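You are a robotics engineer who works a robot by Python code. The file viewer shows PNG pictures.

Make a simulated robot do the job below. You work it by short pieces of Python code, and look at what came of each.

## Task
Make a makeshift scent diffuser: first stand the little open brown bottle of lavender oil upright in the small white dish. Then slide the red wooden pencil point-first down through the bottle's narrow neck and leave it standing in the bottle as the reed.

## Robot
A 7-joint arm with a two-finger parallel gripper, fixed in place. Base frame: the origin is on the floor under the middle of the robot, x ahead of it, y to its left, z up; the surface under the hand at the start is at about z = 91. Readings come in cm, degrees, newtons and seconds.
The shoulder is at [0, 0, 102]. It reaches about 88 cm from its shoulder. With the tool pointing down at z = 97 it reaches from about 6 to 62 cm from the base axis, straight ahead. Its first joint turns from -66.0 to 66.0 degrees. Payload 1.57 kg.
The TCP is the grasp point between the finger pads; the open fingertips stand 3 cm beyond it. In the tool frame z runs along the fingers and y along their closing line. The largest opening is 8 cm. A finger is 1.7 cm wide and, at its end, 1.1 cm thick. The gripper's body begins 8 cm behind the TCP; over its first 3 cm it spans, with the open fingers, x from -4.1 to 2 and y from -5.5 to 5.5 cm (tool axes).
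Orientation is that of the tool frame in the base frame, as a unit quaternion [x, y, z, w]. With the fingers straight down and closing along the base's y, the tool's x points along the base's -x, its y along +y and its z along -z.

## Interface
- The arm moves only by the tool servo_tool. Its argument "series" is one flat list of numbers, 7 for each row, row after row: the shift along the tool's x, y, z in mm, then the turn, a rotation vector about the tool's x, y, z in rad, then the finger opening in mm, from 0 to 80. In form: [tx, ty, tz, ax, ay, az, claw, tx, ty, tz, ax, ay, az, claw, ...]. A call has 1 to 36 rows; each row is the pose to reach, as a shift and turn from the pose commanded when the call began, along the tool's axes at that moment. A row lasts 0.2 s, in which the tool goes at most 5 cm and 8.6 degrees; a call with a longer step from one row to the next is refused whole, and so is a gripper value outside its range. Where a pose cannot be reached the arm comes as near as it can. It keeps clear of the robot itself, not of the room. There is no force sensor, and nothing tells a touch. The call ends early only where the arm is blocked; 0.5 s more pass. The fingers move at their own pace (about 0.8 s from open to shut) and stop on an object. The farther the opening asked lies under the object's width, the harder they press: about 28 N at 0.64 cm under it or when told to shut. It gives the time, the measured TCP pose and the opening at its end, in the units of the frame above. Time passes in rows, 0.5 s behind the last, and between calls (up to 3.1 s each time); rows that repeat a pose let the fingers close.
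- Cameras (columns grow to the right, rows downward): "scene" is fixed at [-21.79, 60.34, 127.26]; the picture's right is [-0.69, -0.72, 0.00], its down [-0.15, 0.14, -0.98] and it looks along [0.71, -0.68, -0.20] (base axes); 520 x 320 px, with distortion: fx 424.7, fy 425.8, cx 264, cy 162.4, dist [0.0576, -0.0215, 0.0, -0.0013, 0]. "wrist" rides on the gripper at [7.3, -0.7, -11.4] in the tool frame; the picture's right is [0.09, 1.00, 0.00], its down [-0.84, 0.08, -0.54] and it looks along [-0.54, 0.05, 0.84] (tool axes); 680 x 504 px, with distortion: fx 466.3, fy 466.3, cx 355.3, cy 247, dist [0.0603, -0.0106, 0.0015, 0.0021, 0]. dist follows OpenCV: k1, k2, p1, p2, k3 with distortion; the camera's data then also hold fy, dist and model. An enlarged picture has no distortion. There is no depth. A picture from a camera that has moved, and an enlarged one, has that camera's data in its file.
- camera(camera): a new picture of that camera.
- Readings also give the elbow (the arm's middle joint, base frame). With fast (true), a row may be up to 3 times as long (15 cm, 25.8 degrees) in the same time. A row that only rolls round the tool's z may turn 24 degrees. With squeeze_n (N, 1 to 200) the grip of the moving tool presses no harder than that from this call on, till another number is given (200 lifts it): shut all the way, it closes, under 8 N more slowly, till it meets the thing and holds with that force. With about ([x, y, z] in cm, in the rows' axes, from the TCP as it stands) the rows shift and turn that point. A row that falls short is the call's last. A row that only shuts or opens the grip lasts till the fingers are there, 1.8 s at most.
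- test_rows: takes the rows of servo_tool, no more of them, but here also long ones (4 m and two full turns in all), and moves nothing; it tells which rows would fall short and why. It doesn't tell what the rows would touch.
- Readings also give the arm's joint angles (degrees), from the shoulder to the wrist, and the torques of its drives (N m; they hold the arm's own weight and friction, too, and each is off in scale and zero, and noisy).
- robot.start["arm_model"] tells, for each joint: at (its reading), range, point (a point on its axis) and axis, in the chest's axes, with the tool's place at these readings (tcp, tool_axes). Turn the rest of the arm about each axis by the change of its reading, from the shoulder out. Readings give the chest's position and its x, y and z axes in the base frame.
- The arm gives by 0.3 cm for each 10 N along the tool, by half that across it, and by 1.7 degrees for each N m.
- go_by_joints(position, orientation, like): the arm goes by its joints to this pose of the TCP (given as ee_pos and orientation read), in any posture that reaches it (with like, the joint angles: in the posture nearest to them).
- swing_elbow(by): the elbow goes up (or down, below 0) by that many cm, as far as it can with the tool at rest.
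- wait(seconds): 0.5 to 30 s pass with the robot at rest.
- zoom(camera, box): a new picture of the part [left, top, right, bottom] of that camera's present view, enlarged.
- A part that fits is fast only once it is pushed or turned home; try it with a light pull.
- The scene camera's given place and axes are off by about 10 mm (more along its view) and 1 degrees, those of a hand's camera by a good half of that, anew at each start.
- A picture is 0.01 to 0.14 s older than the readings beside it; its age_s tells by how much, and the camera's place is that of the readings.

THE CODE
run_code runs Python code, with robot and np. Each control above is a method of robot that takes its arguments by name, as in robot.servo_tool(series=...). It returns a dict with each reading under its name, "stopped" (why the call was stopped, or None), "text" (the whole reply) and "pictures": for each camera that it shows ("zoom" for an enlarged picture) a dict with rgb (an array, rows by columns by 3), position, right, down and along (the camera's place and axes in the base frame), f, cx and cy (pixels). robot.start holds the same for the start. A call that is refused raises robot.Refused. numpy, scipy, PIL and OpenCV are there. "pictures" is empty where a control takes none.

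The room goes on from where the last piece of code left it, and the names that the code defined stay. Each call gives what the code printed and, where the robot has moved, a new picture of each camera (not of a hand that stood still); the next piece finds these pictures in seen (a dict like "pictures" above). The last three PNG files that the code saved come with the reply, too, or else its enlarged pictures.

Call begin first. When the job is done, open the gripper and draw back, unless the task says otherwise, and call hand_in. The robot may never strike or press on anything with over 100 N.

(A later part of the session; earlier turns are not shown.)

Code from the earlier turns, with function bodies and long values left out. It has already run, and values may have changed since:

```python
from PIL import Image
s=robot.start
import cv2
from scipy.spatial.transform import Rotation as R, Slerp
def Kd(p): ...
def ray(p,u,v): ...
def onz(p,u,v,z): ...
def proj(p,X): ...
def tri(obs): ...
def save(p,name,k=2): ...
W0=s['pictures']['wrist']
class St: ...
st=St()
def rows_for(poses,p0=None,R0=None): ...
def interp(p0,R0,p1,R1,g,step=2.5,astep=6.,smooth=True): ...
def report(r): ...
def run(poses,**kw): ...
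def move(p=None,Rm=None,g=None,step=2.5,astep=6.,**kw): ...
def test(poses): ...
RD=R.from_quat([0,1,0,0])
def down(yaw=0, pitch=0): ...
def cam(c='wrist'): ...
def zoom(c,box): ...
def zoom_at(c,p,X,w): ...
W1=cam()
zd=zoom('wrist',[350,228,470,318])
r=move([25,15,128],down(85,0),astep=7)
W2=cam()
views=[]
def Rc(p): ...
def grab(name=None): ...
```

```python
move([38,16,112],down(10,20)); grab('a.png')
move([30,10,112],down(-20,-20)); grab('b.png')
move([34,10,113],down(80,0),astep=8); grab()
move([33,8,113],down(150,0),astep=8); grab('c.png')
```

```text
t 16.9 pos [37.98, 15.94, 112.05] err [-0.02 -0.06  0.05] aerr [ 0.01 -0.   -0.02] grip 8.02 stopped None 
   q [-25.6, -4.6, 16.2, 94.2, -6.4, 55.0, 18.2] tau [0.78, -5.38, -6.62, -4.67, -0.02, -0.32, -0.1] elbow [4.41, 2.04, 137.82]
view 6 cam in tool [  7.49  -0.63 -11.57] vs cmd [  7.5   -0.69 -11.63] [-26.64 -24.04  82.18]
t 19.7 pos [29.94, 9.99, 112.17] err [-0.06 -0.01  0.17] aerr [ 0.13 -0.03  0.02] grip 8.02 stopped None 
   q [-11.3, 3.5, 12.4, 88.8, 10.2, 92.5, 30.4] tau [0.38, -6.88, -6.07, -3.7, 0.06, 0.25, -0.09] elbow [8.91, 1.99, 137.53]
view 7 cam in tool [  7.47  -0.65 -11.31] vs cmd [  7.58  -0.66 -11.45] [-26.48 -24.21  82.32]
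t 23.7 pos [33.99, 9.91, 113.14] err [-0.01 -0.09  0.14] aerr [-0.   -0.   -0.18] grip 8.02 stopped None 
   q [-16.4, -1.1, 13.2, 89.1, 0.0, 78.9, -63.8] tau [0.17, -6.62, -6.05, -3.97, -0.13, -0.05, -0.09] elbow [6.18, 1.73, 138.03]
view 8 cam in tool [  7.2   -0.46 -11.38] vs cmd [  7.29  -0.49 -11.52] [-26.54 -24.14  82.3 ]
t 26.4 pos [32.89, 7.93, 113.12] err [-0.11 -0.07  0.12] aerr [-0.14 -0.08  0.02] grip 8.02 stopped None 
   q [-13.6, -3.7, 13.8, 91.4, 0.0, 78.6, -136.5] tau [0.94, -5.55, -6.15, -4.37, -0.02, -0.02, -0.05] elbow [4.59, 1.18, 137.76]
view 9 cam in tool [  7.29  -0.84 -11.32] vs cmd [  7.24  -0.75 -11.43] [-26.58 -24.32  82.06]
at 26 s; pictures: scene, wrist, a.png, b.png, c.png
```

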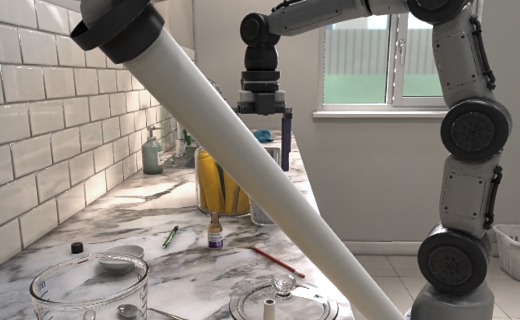

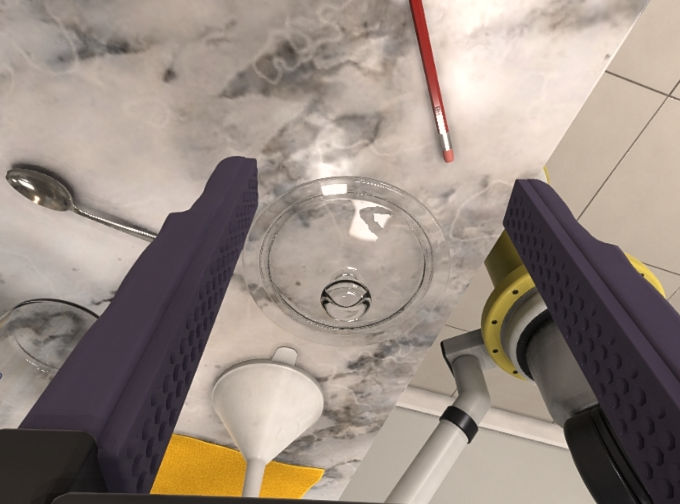

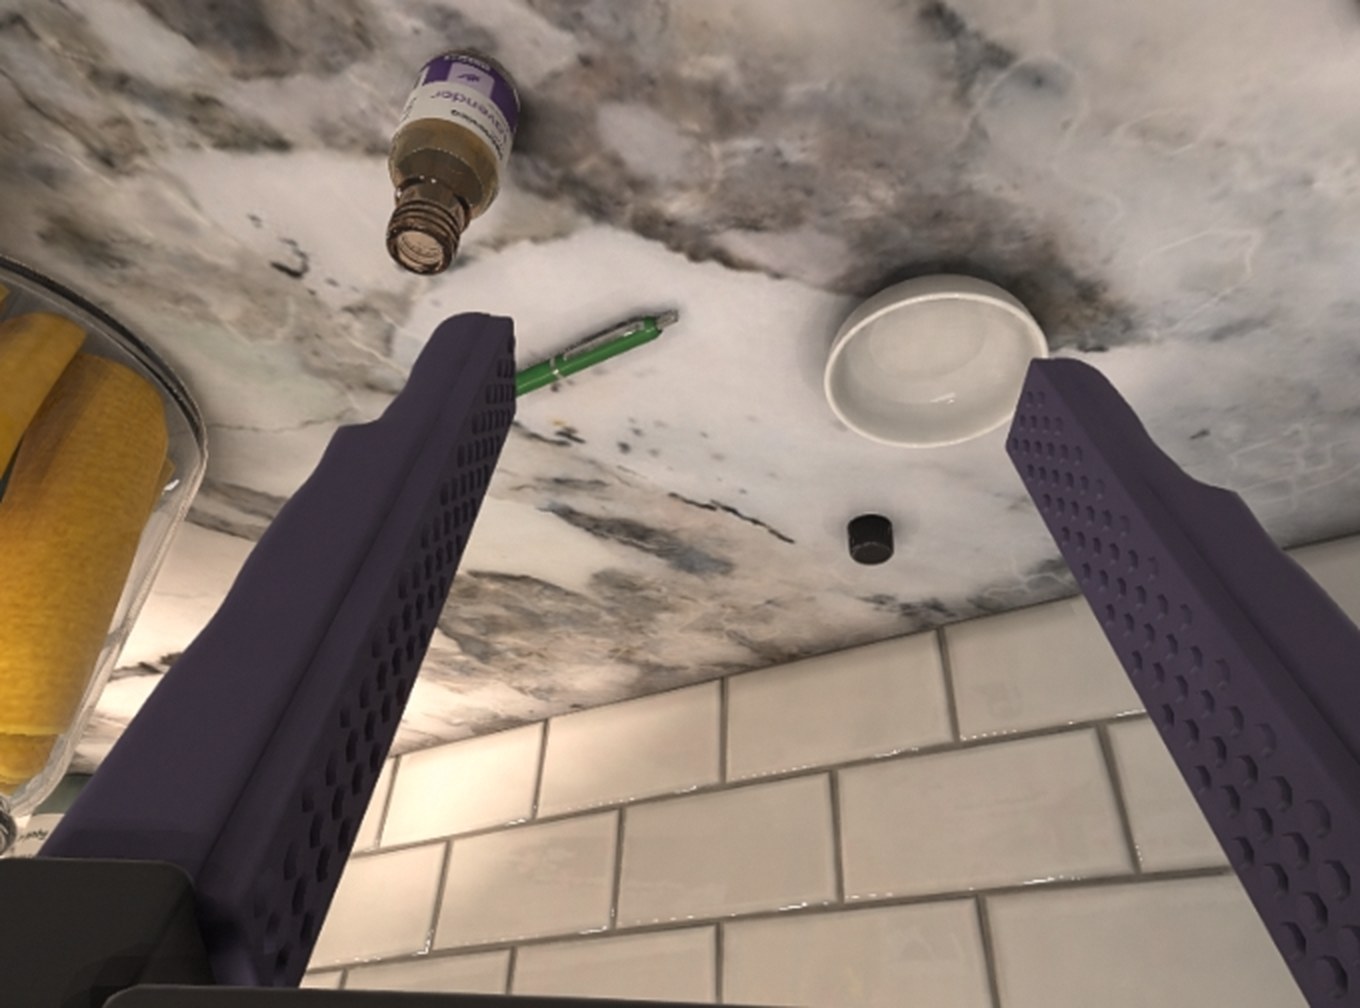

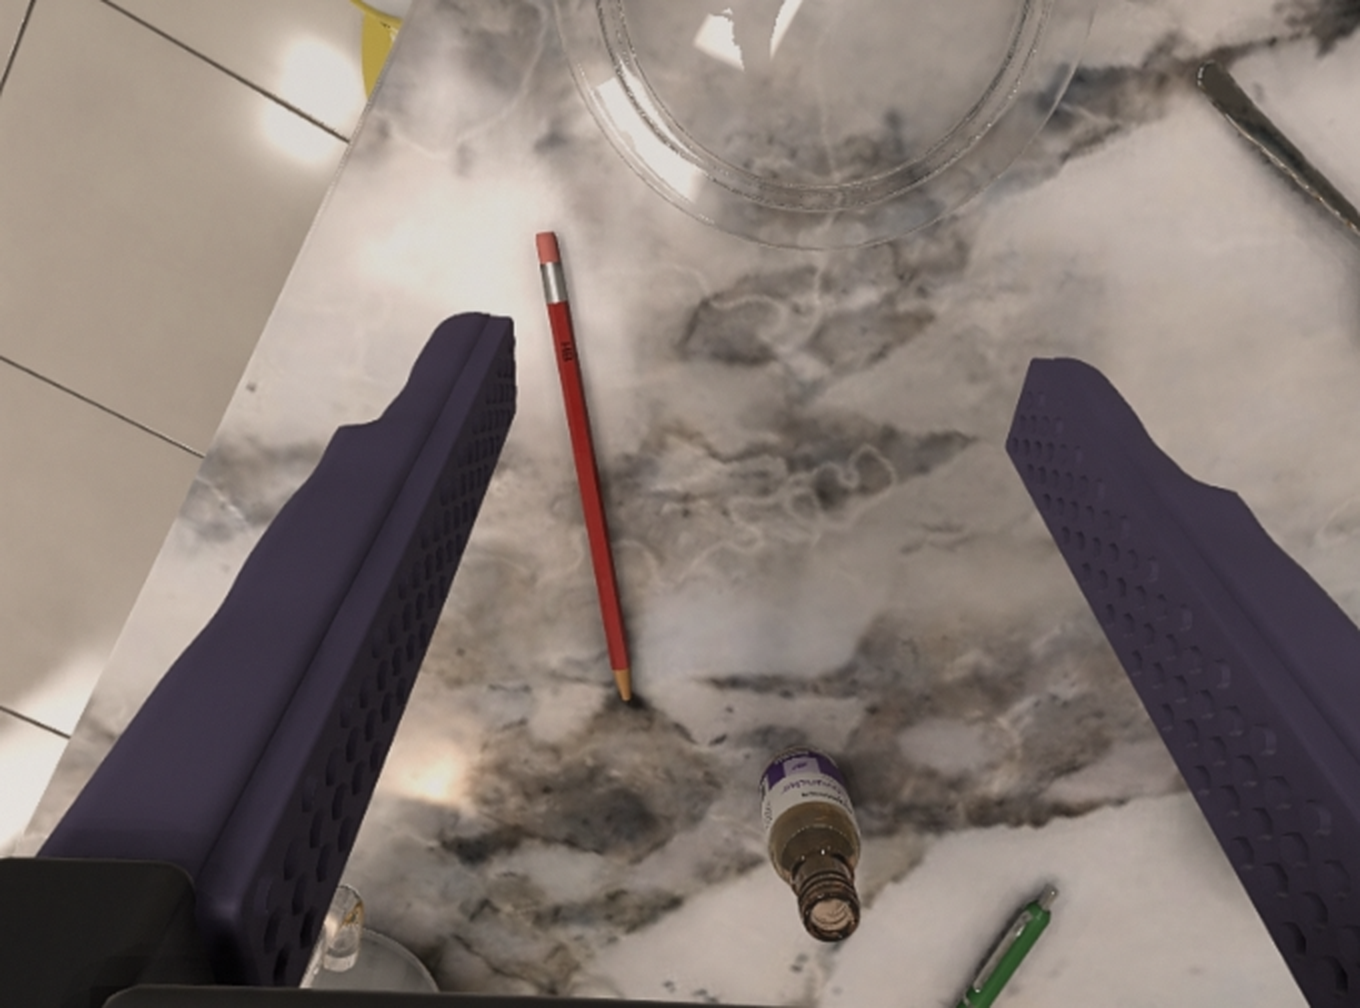

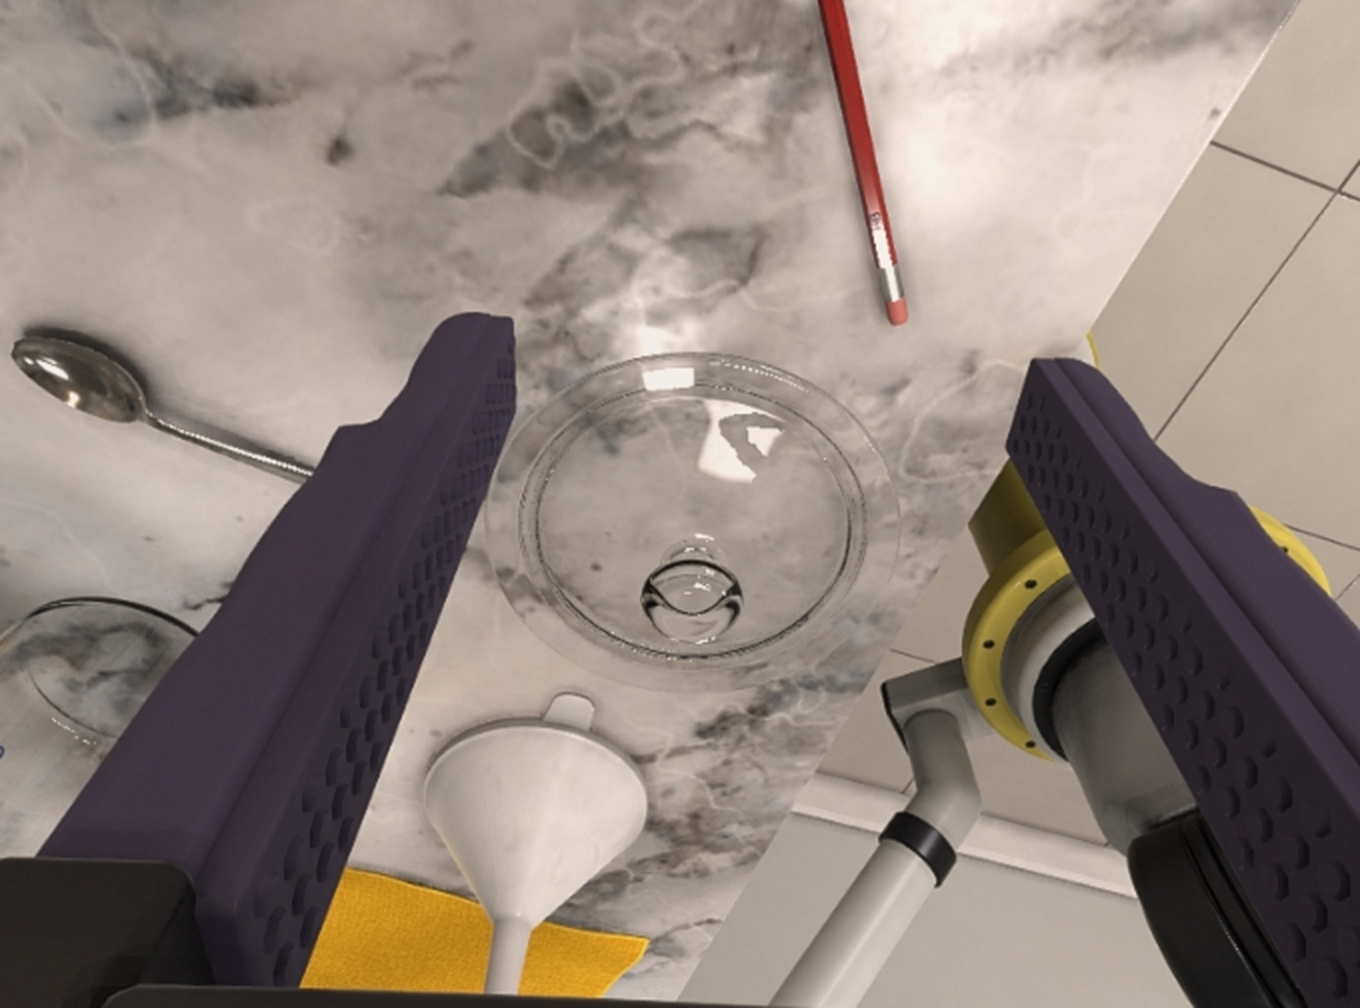

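```python
from scipy.optimize import least_squares
fm=np.full((504,680),255,np.uint8)
cv2.fillPoly(fm,[np.array([[0,420],[15,415],[160,208],[215,150],[264,150],[264,212],[155,504],[0,504]]),np.array([[498,222],[510,173],[550,173],[625,240],[680,300],[680,504],[635,504]]),np.array([[0,485],[680,488],[680,504],[0,504]])],0)
RES=0.06; X0,Y0,NX,NY=10,-15,1150,1100
gx,gy=np.meshgrid(X0+np.arange(NX)*RES,Y0+np.arange(NY)*RES)
def projf(p,X):
    K,d=Kd(p); X=X-p['position']; C=X@Rc(p)
    z=np.maximum(C[...,2],1e-3); x=C[...,0]/z;y=C[...,1]/z;r2=x*x+y*y
    k=1+d[0]*r2+d[1]*r2*r2
    xd=x*k+2*d[2]*x*y+d[3]*(r2+2*x*x); yd=y*k+d[2]*(r2+2*y*y)+2*d[3]*x*y
    u=K[0,0]*xd+K[0,2];v=K[1,1]*yd+K[1,2]
    bad=(C[...,2]<1)|(r2>1.6); u=np.where(bad,-100,u)
    return u,v
def ortho(p,z=91,mask=fm):
    u,v=projf(p,np.stack([gx,gy,np.full_like(gx,z)],-1))
    u=u.astype('f4');v=v.astype('f4')
    im=cv2.remap(p['rgb'],u,v,cv2.INTER_CUBIC); m=cv2.remap(mask,u,v,cv2.INTER_NEAREST)
    return im,m
def feat(p,z=91,mask=fm):
    im,m=ortho(p,z,mask); g=cv2.cvtColor(im,cv2.COLOR_RGB2GRAY).astype('f4')
    g=np.log(g+10); h=cv2.GaussianBlur(g,(0,0),1.5)-cv2.GaussianBlur(g,(0,0),9)
    m=cv2.erode(m,np.ones((15,15),np.uint8))
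    return h,m,im
# masks of non-plane things in the ortho frame
def plane_ok(x,y):
    ok=(x+y>27)&(x+y<108)
    for cx,cy,r in [(46.5,9.5,5),(51,28,7),(19,17,9.5),(48,-11,11),(66,-9,14)]:
        ok&=np.hypot(x-cx,y-cy)>r
    return ok
PM=plane_ok(gx,gy)
def match(Fa,Fb,hw=24,sr=30,stepp=36,thr=0.8):
    ha,ma,_=Fa;hb,mb,_=Fb
    both=cv2.erode(((ma>0)&(mb>0)&PM).astype(np.uint8),np.ones((2*hw-9,2*hw-9),np.uint8))
    out=[]
    for j in range(hw+sr,NY-hw-sr,stepp):
        for i in range(hw+sr,NX-hw-sr,stepp):
            if not both[j,i]: continue
            T=ha[j-hw:j+hw+1,i-hw:i+hw+1]
            if T.std()<0.015: continue
            c=cv2.matchTemplate(hb[j-hw-sr:j+hw+sr+1,i-hw-sr:i+hw+sr+1],T,cv2.TM_CCOEFF_NORMED)
            _,mx,_,(a,b)=cv2.minMaxLoc(c)
            if mx<thr or a in(0,2*sr) or b in(0,2*sr): continue
            H=np.array([[c[b,a-1]-2*mx+c[b,a+1],(c[b+1,a+1]+c[b-1,a-1]-c[b+1,a-1]-c[b-1,a+1])/4],[0,c[b-1,a]-2*mx+c[b+1,a]]]);H[1,0]=H[0,1]
            if np.linalg.eigvalsh(-H)[0]<0.004: continue
            dd=-np.linalg.solve(H,[(c[b,a+1]-c[b,a-1])/2,(c[b+1,a]-c[b-1,a])/2])
            if np.abs(dd).max()>1: continue
            out.append((i,j,i+a-sr+dd[0],j+b-sr+dd[1]))
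    return np.array(out).reshape(-1,4)
def camray(p,ij,z):
    X=np.stack([X0+ij[:,0]*RES,Y0+ij[:,1]*RES,np.full(len(ij),z)],1)
    C=(X-p['position'])@Rc(p); return C/C[:,2:]
def allmatches(vs,z=91,**kw):
    F=[feat(p,z,p.get('mask',fm)) for p in vs]; M=[]
    for a in range(len(vs)):
        for b in range(a+1,len(vs)):
            m=match(F[a],F[b],**kw)
            if len(m)>=4: M.append((a,b,camray(vs[a],m[:,:2],z),camray(vs[b],m[:,2:],z)))
    return M,F
M,F=allmatches(views)
print([(a,b,len(x)) for a,b,x,y in M])
# nominal mount
mt0=np.mean([p['cR'].inv().apply(p['position']-p['cp']) for p in views],0)
mR0=R.from_matrix(np.array([p['cR'].inv().as_matrix()@Rc(p) for p in views])).mean()
print(mt0,mR0.as_matrix())
def toolprior(p):
    # mean of the reading, the commanded pose and the pose that the picture's data give
    R1=R.from_quat(p['eq']);R2=R.from_matrix(Rc(p))*mR0.inv()
    Rm=R.from_quat([R1.as_quat(),R2.as_quat(),p['cR'].as_quat()]).mean()
    t=(p['ee']+p['cp']+p['position']-R2.apply(mt0))/3
    return t,Rm
def BA(vs,M,x0=None):
    pri=[toolprior(p) for p in vs];n=len(vs)
    def poses(x):
        mt=mt0+x[:3];mR=mR0*R.from_rotvec(x[3:6]);o=[]
        for k,(t,Rm) in enumerate(pri):
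            d=x[7+6*k:13+6*k];Rt=Rm*R.from_rotvec(d[3:]);o.append((t+d[:3]+Rt.apply(mt),(Rt*mR).as_matrix()))
        return o
    def res(x):
        P=poses(x);z=91+x[6];r=[]
        for a,b,ca,cb in M:
            da=ca@P[a][1].T;db=cb@P[b][1].T
            Xa=P[a][0]+da*((z-P[a][0][2])/da[:,2:]);Xb=P[b][0]+db*((z-P[b][0][2])/db[:,2:])
            e=((Xa-Xb)[:,:2]/0.04);nn=np.linalg.norm(e,axis=1,keepdims=True)+1e-9
            r.append((e*np.sqrt(np.log1p(nn**2))/nn).ravel())
        d=x[7:].reshape(n,6)
        r+=[(d[:,:3]/0.07).ravel(),(d[:,3:]/np.radians(0.12)).ravel(),x[:3]/0.6,x[3:6]/np.radians(0.7)]
        return np.concatenate(r)
    sol=least_squares(res,np.zeros(7+6*n) if x0 is None else x0,x_scale='jac',max_nfev=60)
    x=sol.x;cov=np.linalg.inv(sol.jac.T@sol.jac);sd=np.sqrt(np.diag(cov))
    print('mount dt',x[:3],'+-',sd[:3],'drot',np.degrees(x[3:6]),'+-',np.degrees(sd[3:6]),'z',91+x[6],'+-',sd[6],'med res',np.median(np.abs(sol.fun))*0.04)
    d=x[7:].reshape(n,6);print(np.c_[d[:,:3],np.degrees(d[:,3:])])
    return x,poses(x)
x,P=BA(views,M)
```

```text
[(0, 1, 88), (0, 2, 18), (0, 3, 69), (0, 4, 25), (0, 5, 81), (0, 6, 41), (0, 7, 48), (0, 8, 40), (1, 2, 65), (1, 3, 95), (1, 4, 61), (1, 5, 58), (1, 6, 82), (1, 7, 51), (1, 8, 65), (1, 9, 19), (2, 3, 42), (2, 4, 28), (2, 5, 24), (2, 6, 16), (2, 8, 50), (2, 9, 11), (3, 4, 56), (3, 5, 51), (3, 6, 41), (3, 7, 21), (3, 8, 78), (3, 9, 18), (4, 5, 32), (4, 6, 33), (4, 7, 7), (4, 8, 19), (4, 9, 4), (5, 6, 36), (5, 7, 35), (5, 8, 22), (5, 9, 12), (6, 7, 19), (6, 8, 20), (7, 8, 35), (8, 9, 28)]
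[  7.37  -0.64 -11.56] [[ 0.09 -0.84 -0.54]
 [ 1.    0.08  0.05]
 [ 0.   -0.54  0.84]]
mount dt [-0.73 -0.87  0.7 ] +- [0.04 0.03 0.14] drot [-0.12 -0.12  0.43] +- [0.04 0.08 0.11] z 91.14806253024489 +- 0.14546250407148986 med res 0.004435532813260446
[[-0.01  0.02 -0.03  0.01 -0.   -0.02]
 [ 0.02 -0.01 -0.   -0.03  0.02  0.  ]
 [ 0.04  0.01  0.05  0.08 -0.    0.  ]
 [-0.02 -0.02  0.02 -0.04 -0.09  0.02]
 [-0.06 -0.   -0.03  0.08  0.07 -0.07]
 [-0.   -0.    0.07 -0.01  0.05 -0.06]
 [ 0.03 -0.01 -0.01 -0.02 -0.06 -0.07]
 [ 0.01  0.   -0.05 -0.03  0.05  0.08]
 [-0.   -0.   -0.01 -0.03 -0.    0.03]
 [-0.01  0.01  0.   -0.01 -0.03  0.1 ]]
at 26 s; pictures: none, as the robot has not moved
```

```python
mt=mt0+x[:3]; mR=mR0*R.from_rotvec(x[3:6]); ZT=91+x[6]
def withpose(p,t,Rm):
    q=dict(p); q['position']=np.array(t); q['right'],q['down'],q['along']=np.array(Rm).T; return q
TC=withpose(W0,mt,mR.as_matrix()); TC0=withpose(W0,mt0,mR0.as_matrix())
pts=[[.85,-4.01,3],[-.85,-4.01,3],[.85,4.01,3],[-.85,4.01,3]]
print(proj(TC,pts),'\n',proj(TC0,pts))
for u,v in [(257,159),(258,206),(515.5,180),(503,222)]:
    o,r=ray(TC,u,v); print(o+r*(3-o[2])/r[2])
V=[withpose(p,*pp) for p,pp in zip(views,P)]
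mo=tri([(V[0],477.5,232),(V[1],274.5,185),(V[3],235.5,51.5),(V[5],264,275),(V[6],209.5,124),(V[7],415.5,457.5)]);print('mouth',mo)
print('tip',tri([(V[0],421.5,146.5),(V[1],256.5,79.5),(V[7],313.5,350)]))
print('end',tri([(V[7],272.5,116.5),(V[9],449,160.5)]))
# ortho mosaic
acc=[]
for p in V:
    im,m=ortho(p,ZT); a=im.astype('f4'); a[m==0]=np.nan; acc.append(a)
import warnings; warnings.simplefilter('ignore')
mos=np.nan_to_num(np.nanmedian(np.array(acc),0)).astype(np.uint8)
Image.fromarray(mos[::-1]).save('a.png')
```

```text
[[258.94 155.34]
 [260.38 203.53]
 [510.95 174.99]
 [497.36 221.08]] 
 [[236.31 165.85]
 [238.56 210.74]
 [473.29 186.19]
 [462.33 228.94]]
[ 0.72 -4.07  3.  ]
[-0.95 -4.09  3.  ]
[0.69 4.2  3.  ]
[-0.87  4.21  3.  ]
mouth (array([46.78,  8.6 , 98.93]), array([0.06, 0.08, 0.06, 0.03, 0.03, 0.04]))
tip (array([41.34,  3.26, 91.85]), array([0.06, 0.04, 0.03]))
end (array([24.36,  5.43, 91.67]), array([0.01, 0.01]))
at 26 s; pictures: a.png
```

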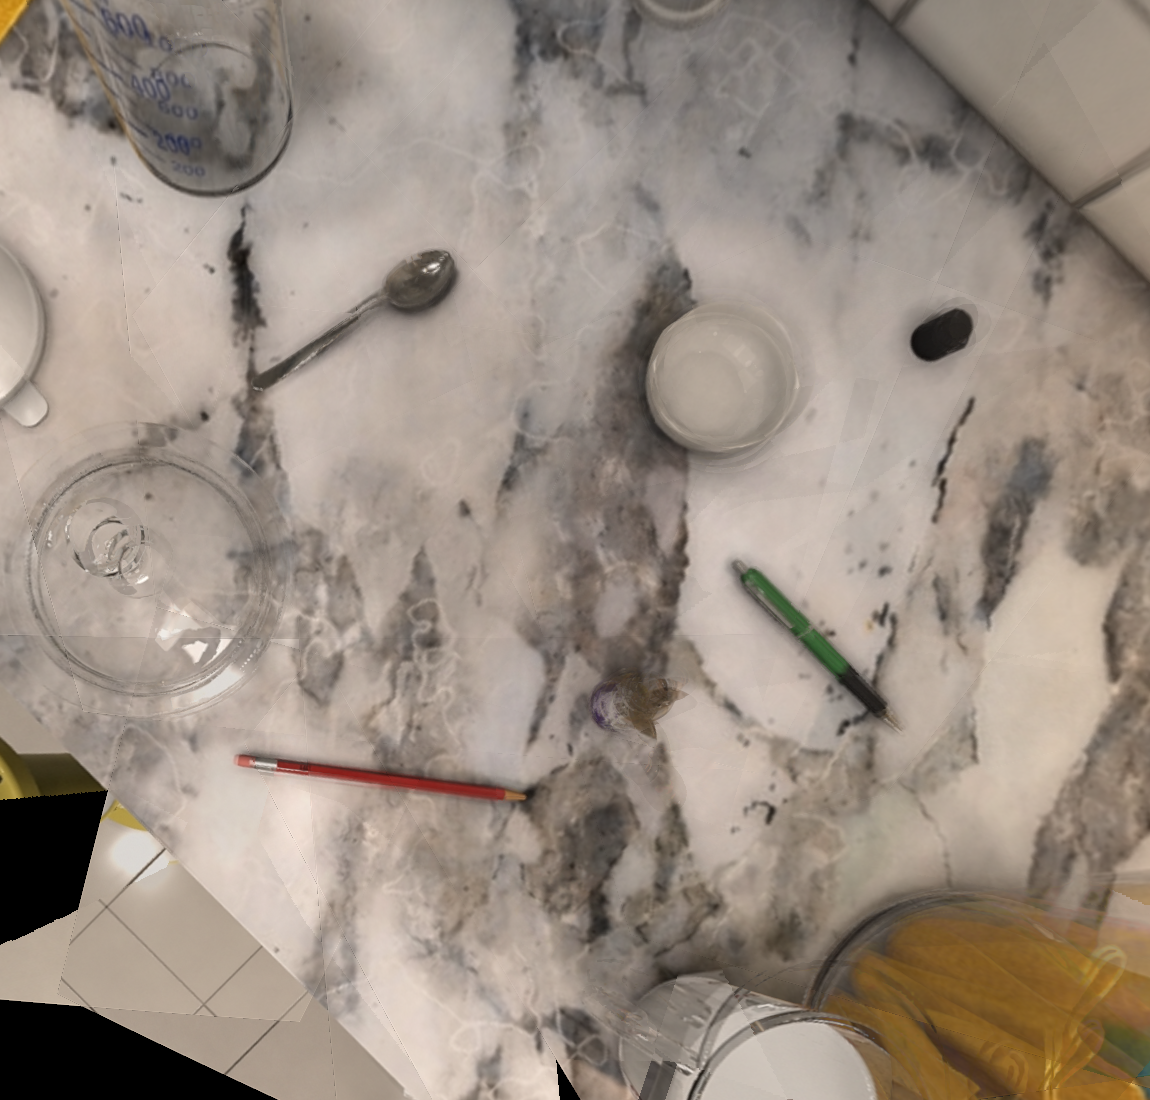

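```python
from scipy.ndimage import map_coordinates
from scipy.optimize import minimize
th=np.linspace(0,2*np.pi,120,endpoint=False)
def circ(c,r): return np.stack([c[0]+r*np.cos(th),c[1]+r*np.sin(th),np.full_like(th,c[2])],1)
def gray(p,sg=0.7): return cv2.GaussianBlur(cv2.cvtColor(p['rgb'],cv2.COLOR_RGB2GRAY).astype('f4'),(0,0),sg)
G={k:gray(V[k]) for k in (1,2,3,4,5,6)}
def score(a):
    t=0
    for k,g in G.items():
        vals=[]
        for dr in(-0.25,0,0.25):
            u,v=projf(V[k],circ(a[:3],a[3]+dr)); vals.append(map_coordinates(g,[v,u],order=1))
        m=map_coordinates(fm,[v,u],order=0)>0
        t+=np.clip(2*vals[1]-vals[0]-vals[2],-40,40)[m].sum()/120
    return -t
c0=tri([(V[4],354,230.5),(V[1],410.5,273),(V[2],99.5,162),(V[5],521.5,132)]);print(c0)
best=min((minimize(score,np.r_[c0[0]+np.random.randn(3)*0.1,4.0+np.random.randn()*.1],method='Nelder-Mead',options=dict(initial_simplex=None,xatol=1e-3)) for _ in range(8)),key=lambda r:r.fun)
print(best.x,best.fun); dish=best.x
def overlay(p,curves,box=None,k=4,name=None):
    im=cv2.resize(p['rgb'],None,fx=k,fy=k,interpolation=cv2.INTER_CUBIC)
    allp=[]
    for c in curves:
        u,v=projf(p,np.array(c,float)); q=np.stack([(u+.5)*k-.5,(v+.5)*k-.5],1); allp.append(q)
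        for a in q[::2] if len(q)>10 else q: cv2.circle(im,tuple(int(round(t)) for t in a),1,(0,255,0),-1)
    if box:
        q=np.concatenate(allp);c=(q.min(0)+q.max(0))/2
        l=int(np.clip(c[0]-box/2,0,im.shape[1]-box));t=int(np.clip(c[1]-box/2,0,im.shape[0]-box)); im=im[t:t+box,l:l+box]
    if name: Image.fromarray(im).save(name)
    return im
B=mo[0].copy()
bc=[circ(B,0.6),circ(B,0.9),circ([B[0],B[1],ZT],1.6),circ([B[0],B[1],ZT+4.8],1.6)]
Image.fromarray(np.hstack([overlay(V[k],bc,500) for k in (5,6,7)])).save('a.png')
dc=[circ(dish[:3],dish[3]),circ([dish[0],dish[1],ZT+0.5],2.2)]
Image.fromarray(np.hstack([overlay(V[k],dc,560) for k in (4,5,6)])).save('b.png')
S=cam('scene'); save(zoom('scene',[175,205,255,255]),'c.png',2)
```

```text
(array([51.95, 27.25, 93.42]), array([0.12, 0.09, 0.19, 0.12]))
[51.85 27.11 94.13  4.08] -214.30133056640625
at 26 s; pictures: a.png, b.png, c.png
```

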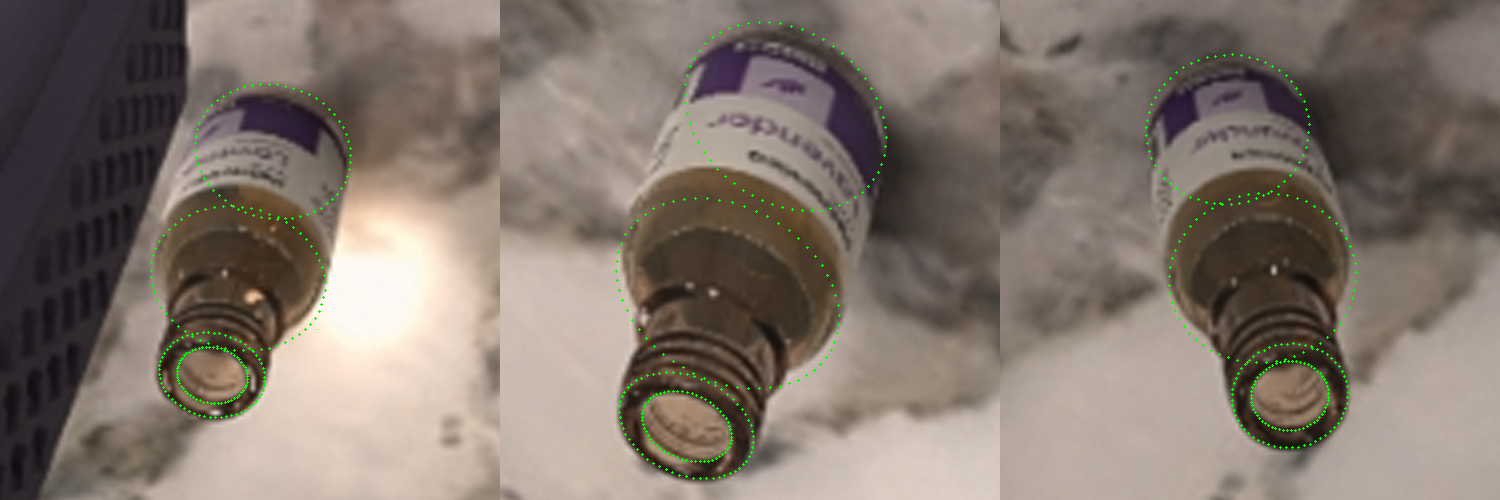

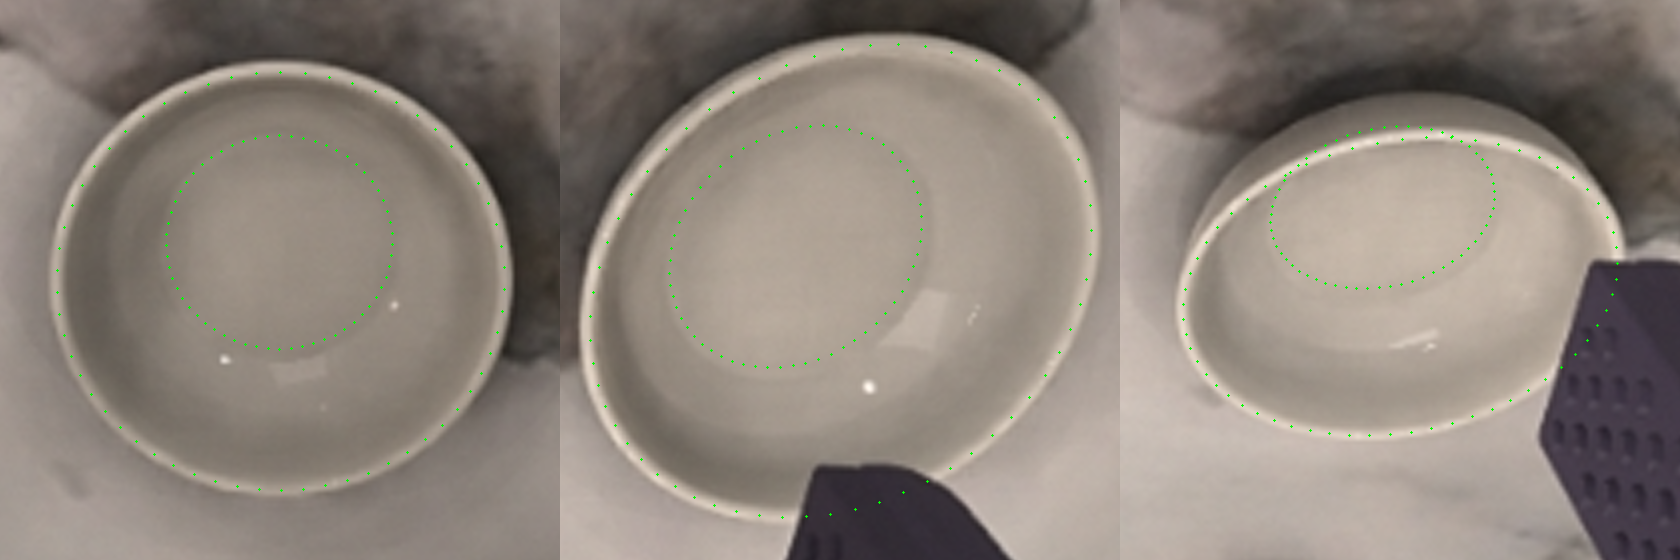

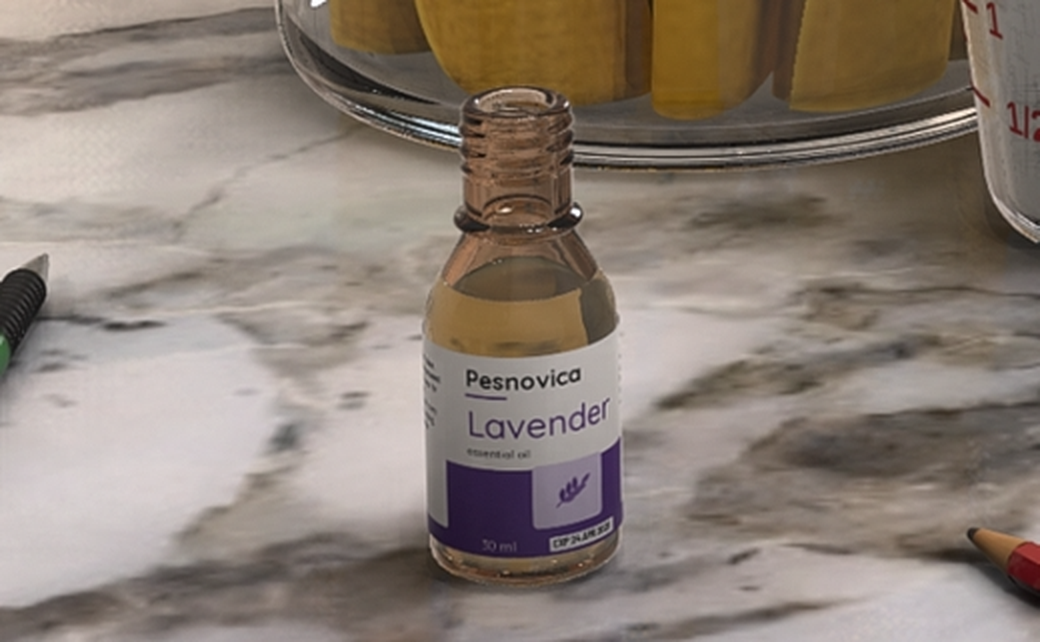

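```python
Rg=down(20,22); zt=Rg.apply([0,0,1])
Gb=np.array([B[0],B[1],ZT+3.5])-1.5*zt
Gd=Gb+np.array([dish[0]-B[0],dish[1]-B[1],0.5])
print(Gb,Gd)
move([36,9,114],down(80,0),astep=8)
move(Gb-9*zt+[0,0,2],Rg,astep=8)
test([(Gb,Rg),(Gb+[0,0,7],Rg),(Gd+[0,0,6.5],Rg),(Gd,Rg),(Gd-9*zt,Rg)])
def cal(p):
    t,Rm=toolprior(p); q=withpose(p,t+Rm.apply(mt),(Rm*mR).as_matrix()); q['tt']=t;q['tR']=Rm; return q
p=cal(grab()); overlay(p,bc,k=2,name='a.png');
```

```text
[46.26  8.41 96.04] [51.32 26.91 96.54]
t 29.2 pos [35.95, 8.95, 114.17] err [-0.05 -0.05  0.17] aerr [-0.09 -0.07 -0.02] grip 8.02 stopped None 
   q [-13.9, 2.0, 12.2, 84.4, 0.1, 81.5, -66.0] tau [0.8, -6.91, -6.19, -4.22, 0.0, -0.06, -0.06] elbow [7.7, 1.78, 137.83]
t 31.8 pos [43.02, 7.28, 106.46] err [-0.07  0.03  0.08] aerr [ 0.12  0.02 -0.08] grip 8.02 stopped None 
   q [-7.2, -2.5, 22.3, 95.8, 7.0, 43.1, -17.1] tau [0.44, -6.58, -7.05, -4.54, 0.08, -0.43, 0.01] elbow [7.96, 1.05, 137.05]
every row is in reach
view 10 cam in tool [  7.13  -0.65 -11.53] vs cmd [  7.15  -0.59 -11.62] [-26.58 -24.02  82.18]
at 32 s; pictures: scene, wrist, a.png
```

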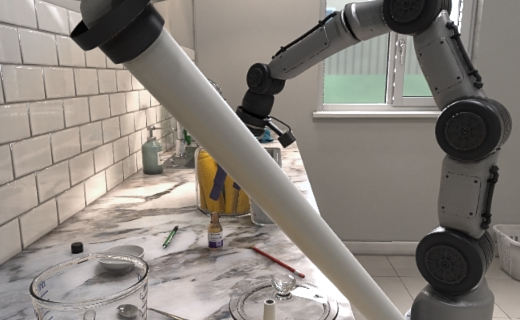

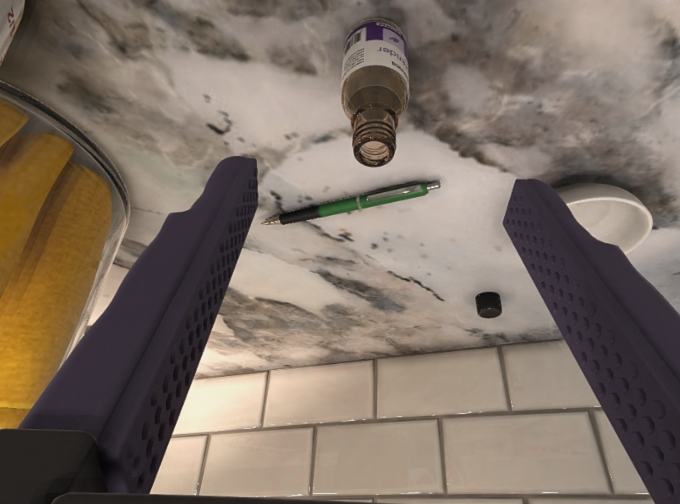

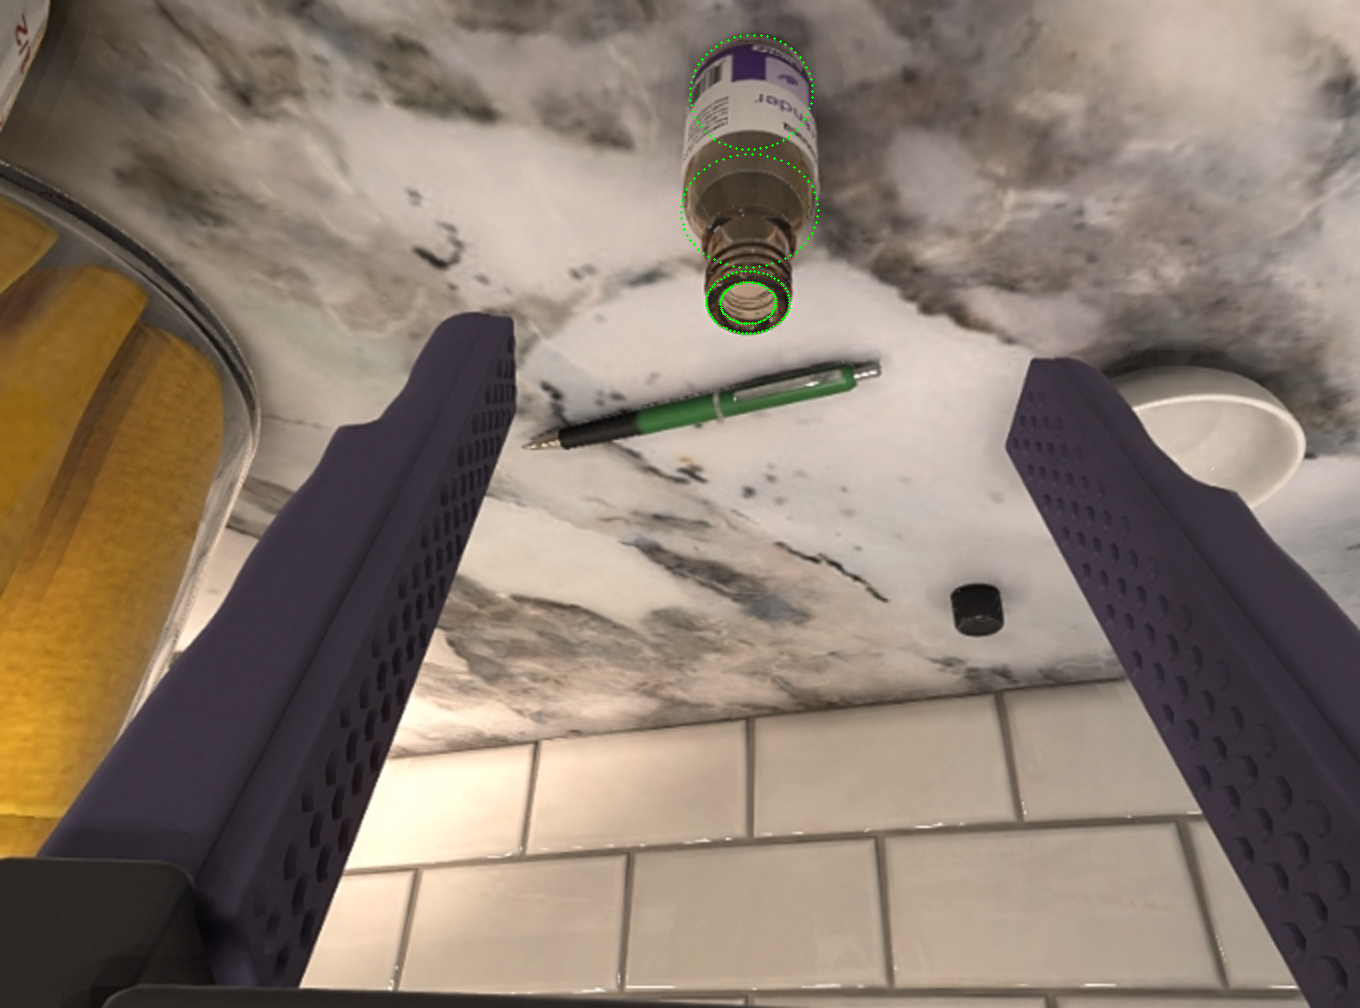

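```python
move(Gb-5*zt,g=60,step=1.5)
move(Gb,step=1.0)
p=cal(grab()); overlay(p,bc,k=2,name='a.png');
save(zoom('scene',[165,185,275,255]),'c.png',2)
```

```text
t 33.5 pos [44.38, 7.7, 100.79] err [-0.12 -0.07  0.12] aerr [ 0.01  0.   -0.06] grip 6.01 stopped None 
   q [-7.7, 3.0, 22.9, 99.6, 8.4, 33.2, -18.6] tau [0.23, -7.84, -6.86, -4.17, 0.03, -0.4, -0.05] elbow [11.42, 1.74, 135.68]
t 35.4 pos [46.15, 8.35, 96.05] err [-0.11 -0.06  0.01] aerr [ 0.02 -0.13 -0.08] grip 6.01 stopped None 
   q [-8.3, 8.1, 26.1, 98.0, 9.9, 26.5, -19.9] tau [0.73, -8.27, -7.17, -3.73, 0.15, -0.42, -0.08] elbow [15.37, 2.17, 134.17]
view 11 cam in tool [  7.17  -0.57 -11.57] vs cmd [  7.3   -0.59 -11.61] [-26.58 -24.11  82.19]
at 35 s; pictures: scene, wrist, a.png, c.png
```

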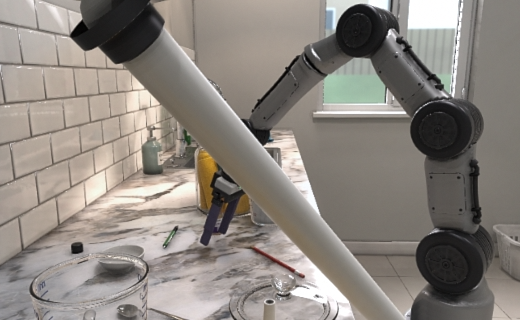

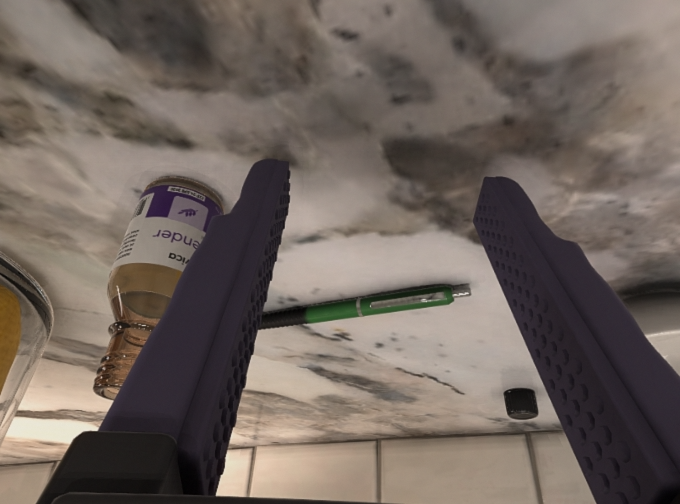

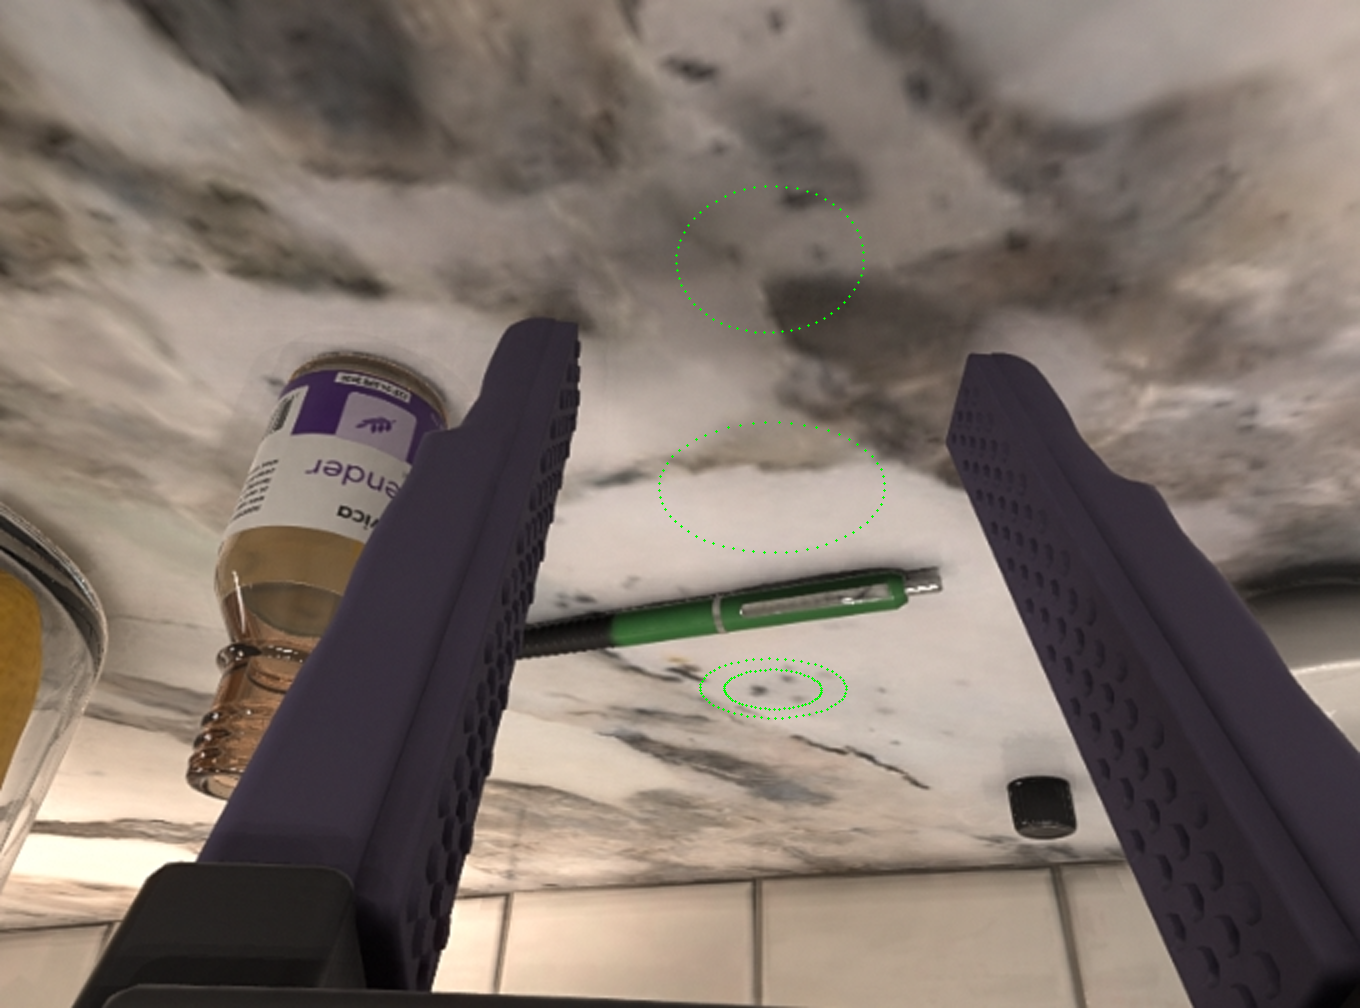

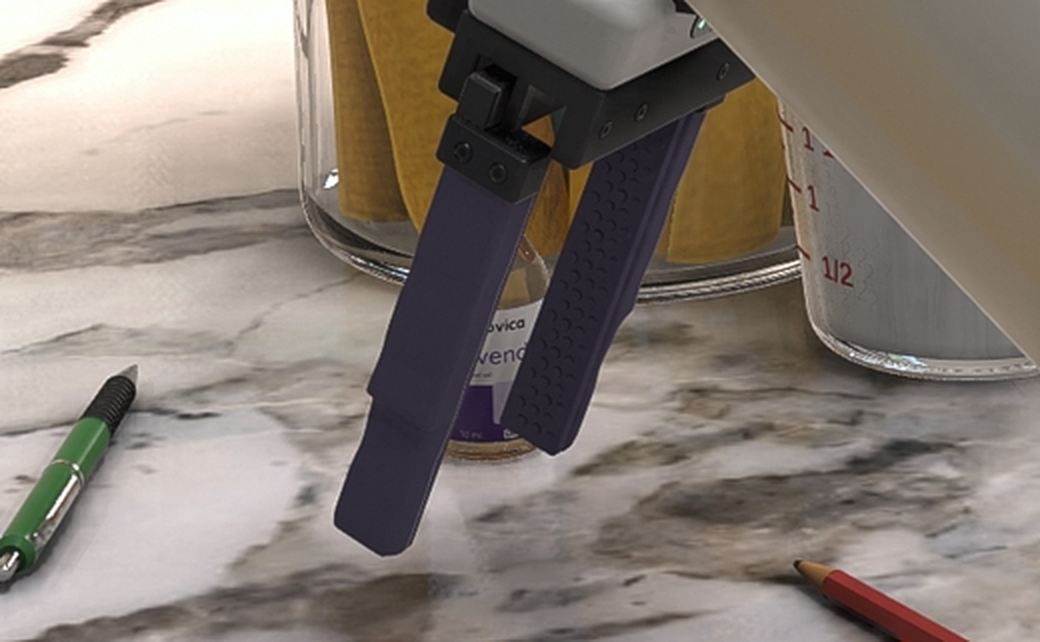

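```python
for uv,z in [((172,176),ZT),((124,328),ZT+5.8),((110,390),ZT+7.78)]:
    X=onz(p,*uv,z); print(X, 'tool',st.R.inv().apply(X-st.p))
def bcurves(B): return [circ([B[0],B[1],ZT+7.78],0.6),circ([B[0],B[1],ZT+7.78],0.9),circ([B[0],B[1],ZT],1.6),circ([B[0],B[1],ZT+4.3],1.62)]
Xn=onz(p,172,176,ZT)+1.6*np.array([np.cos(.05),np.sin(.05),0]); print(Xn,st.R.inv().apply(Xn-st.p))
overlay(p,bcurves(Xn),k=2,name='a.png');
```

```text
[52.36  2.24 91.15] tool [-1.53 -7.88  5.89]
[53.77  2.3  96.95] tool [-4.95 -8.31  1.02]
[54.02  2.51 98.93] tool [-5.97 -8.2  -0.7 ]
[53.96  2.32 91.15] [-2.95 -8.35  6.47]
at 35 s; pictures: a.png
```

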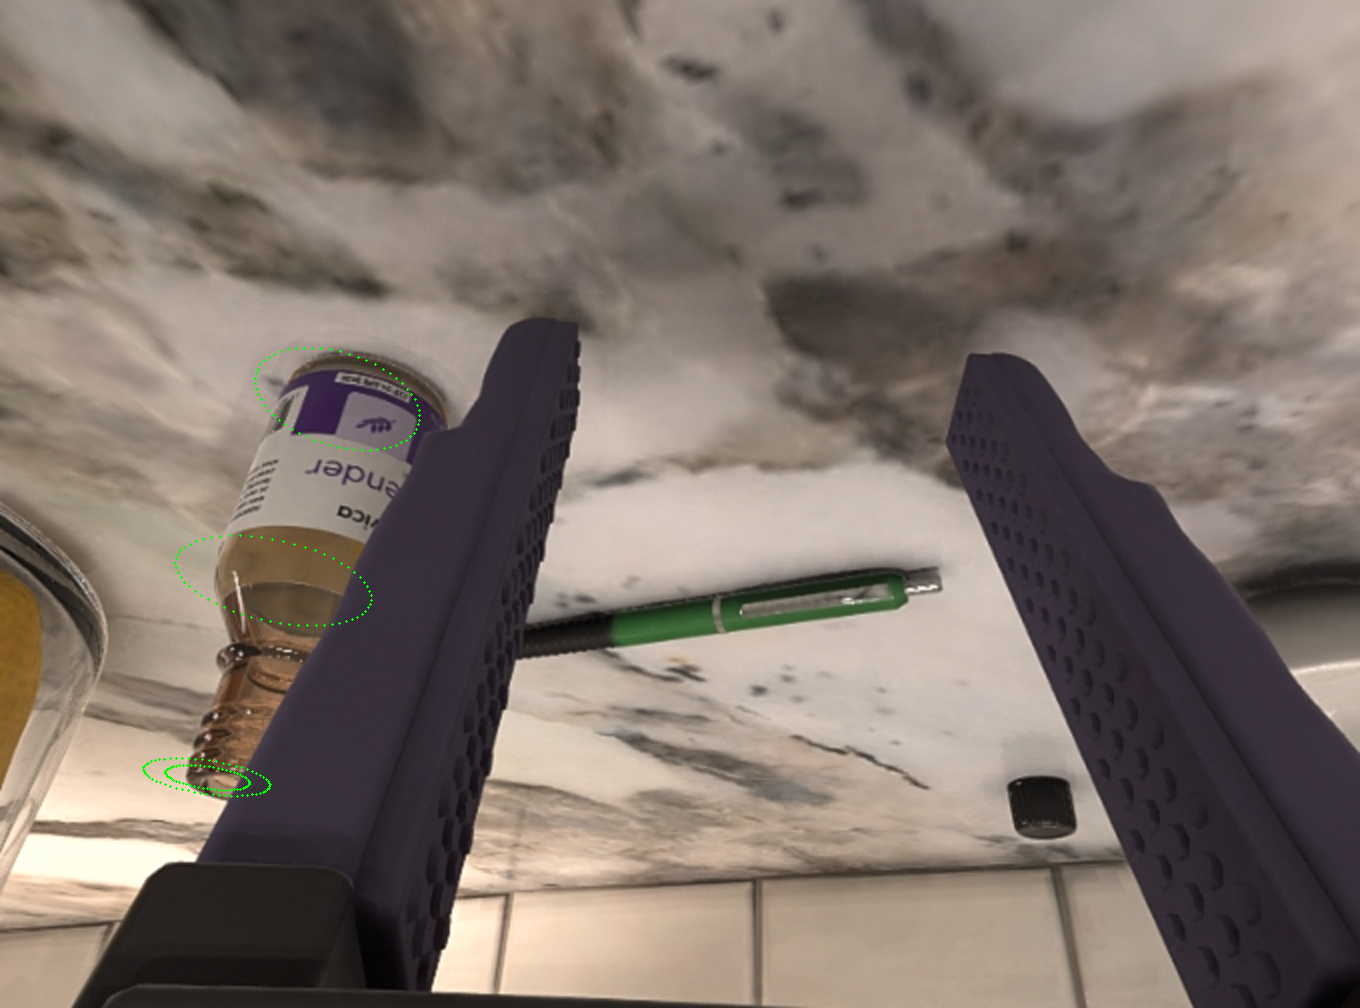

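```python
move(Gb-10*zt+[0,0,2],step=1.5)
pa=cal(grab('a.png'))
move([47,9,111],down(-10,10),g=80)
pb=cal(grab('b.png'))
save(zoom('scene',[130,170,290,268]),'c.png',2)
```

```text
t 37.8 pos [42.71, 7.11, 107.41] err [-0.03 -0.02  0.1 ] aerr [ 0.02 -0.13 -0.08] grip 6.01 stopped None 
   q [-7.0, -1.6, 18.2, 98.0, 7.0, 44.0, -17.2] tau [0.65, -6.53, -6.84, -4.71, 0.03, -0.29, -0.04] elbow [7.68, 0.98, 137.35]
view 12 cam in tool [  7.38  -0.46 -11.48] vs cmd [  7.4   -0.48 -11.56] [-26.54 -24.22  82.11]
t 39.8 pos [46.93, 8.92, 111.12] err [-0.07 -0.08  0.12] aerr [0.08 0.2  0.13] grip 7.99 stopped None 
   q [-12.6, 15.4, 9.3, 75.9, -4.1, 70.4, 23.7] tau [0.46, -9.22, -7.43, -4.5, -0.05, -0.13, -0.1] elbow [15.0, 3.4, 135.25]
view 13 cam in tool [  7.27  -0.56 -11.41] vs cmd [  7.26  -0.62 -11.57] [-26.62 -24.29  82.1 ]
at 40 s; pictures: scene, wrist, a.png, b.png, c.png
```

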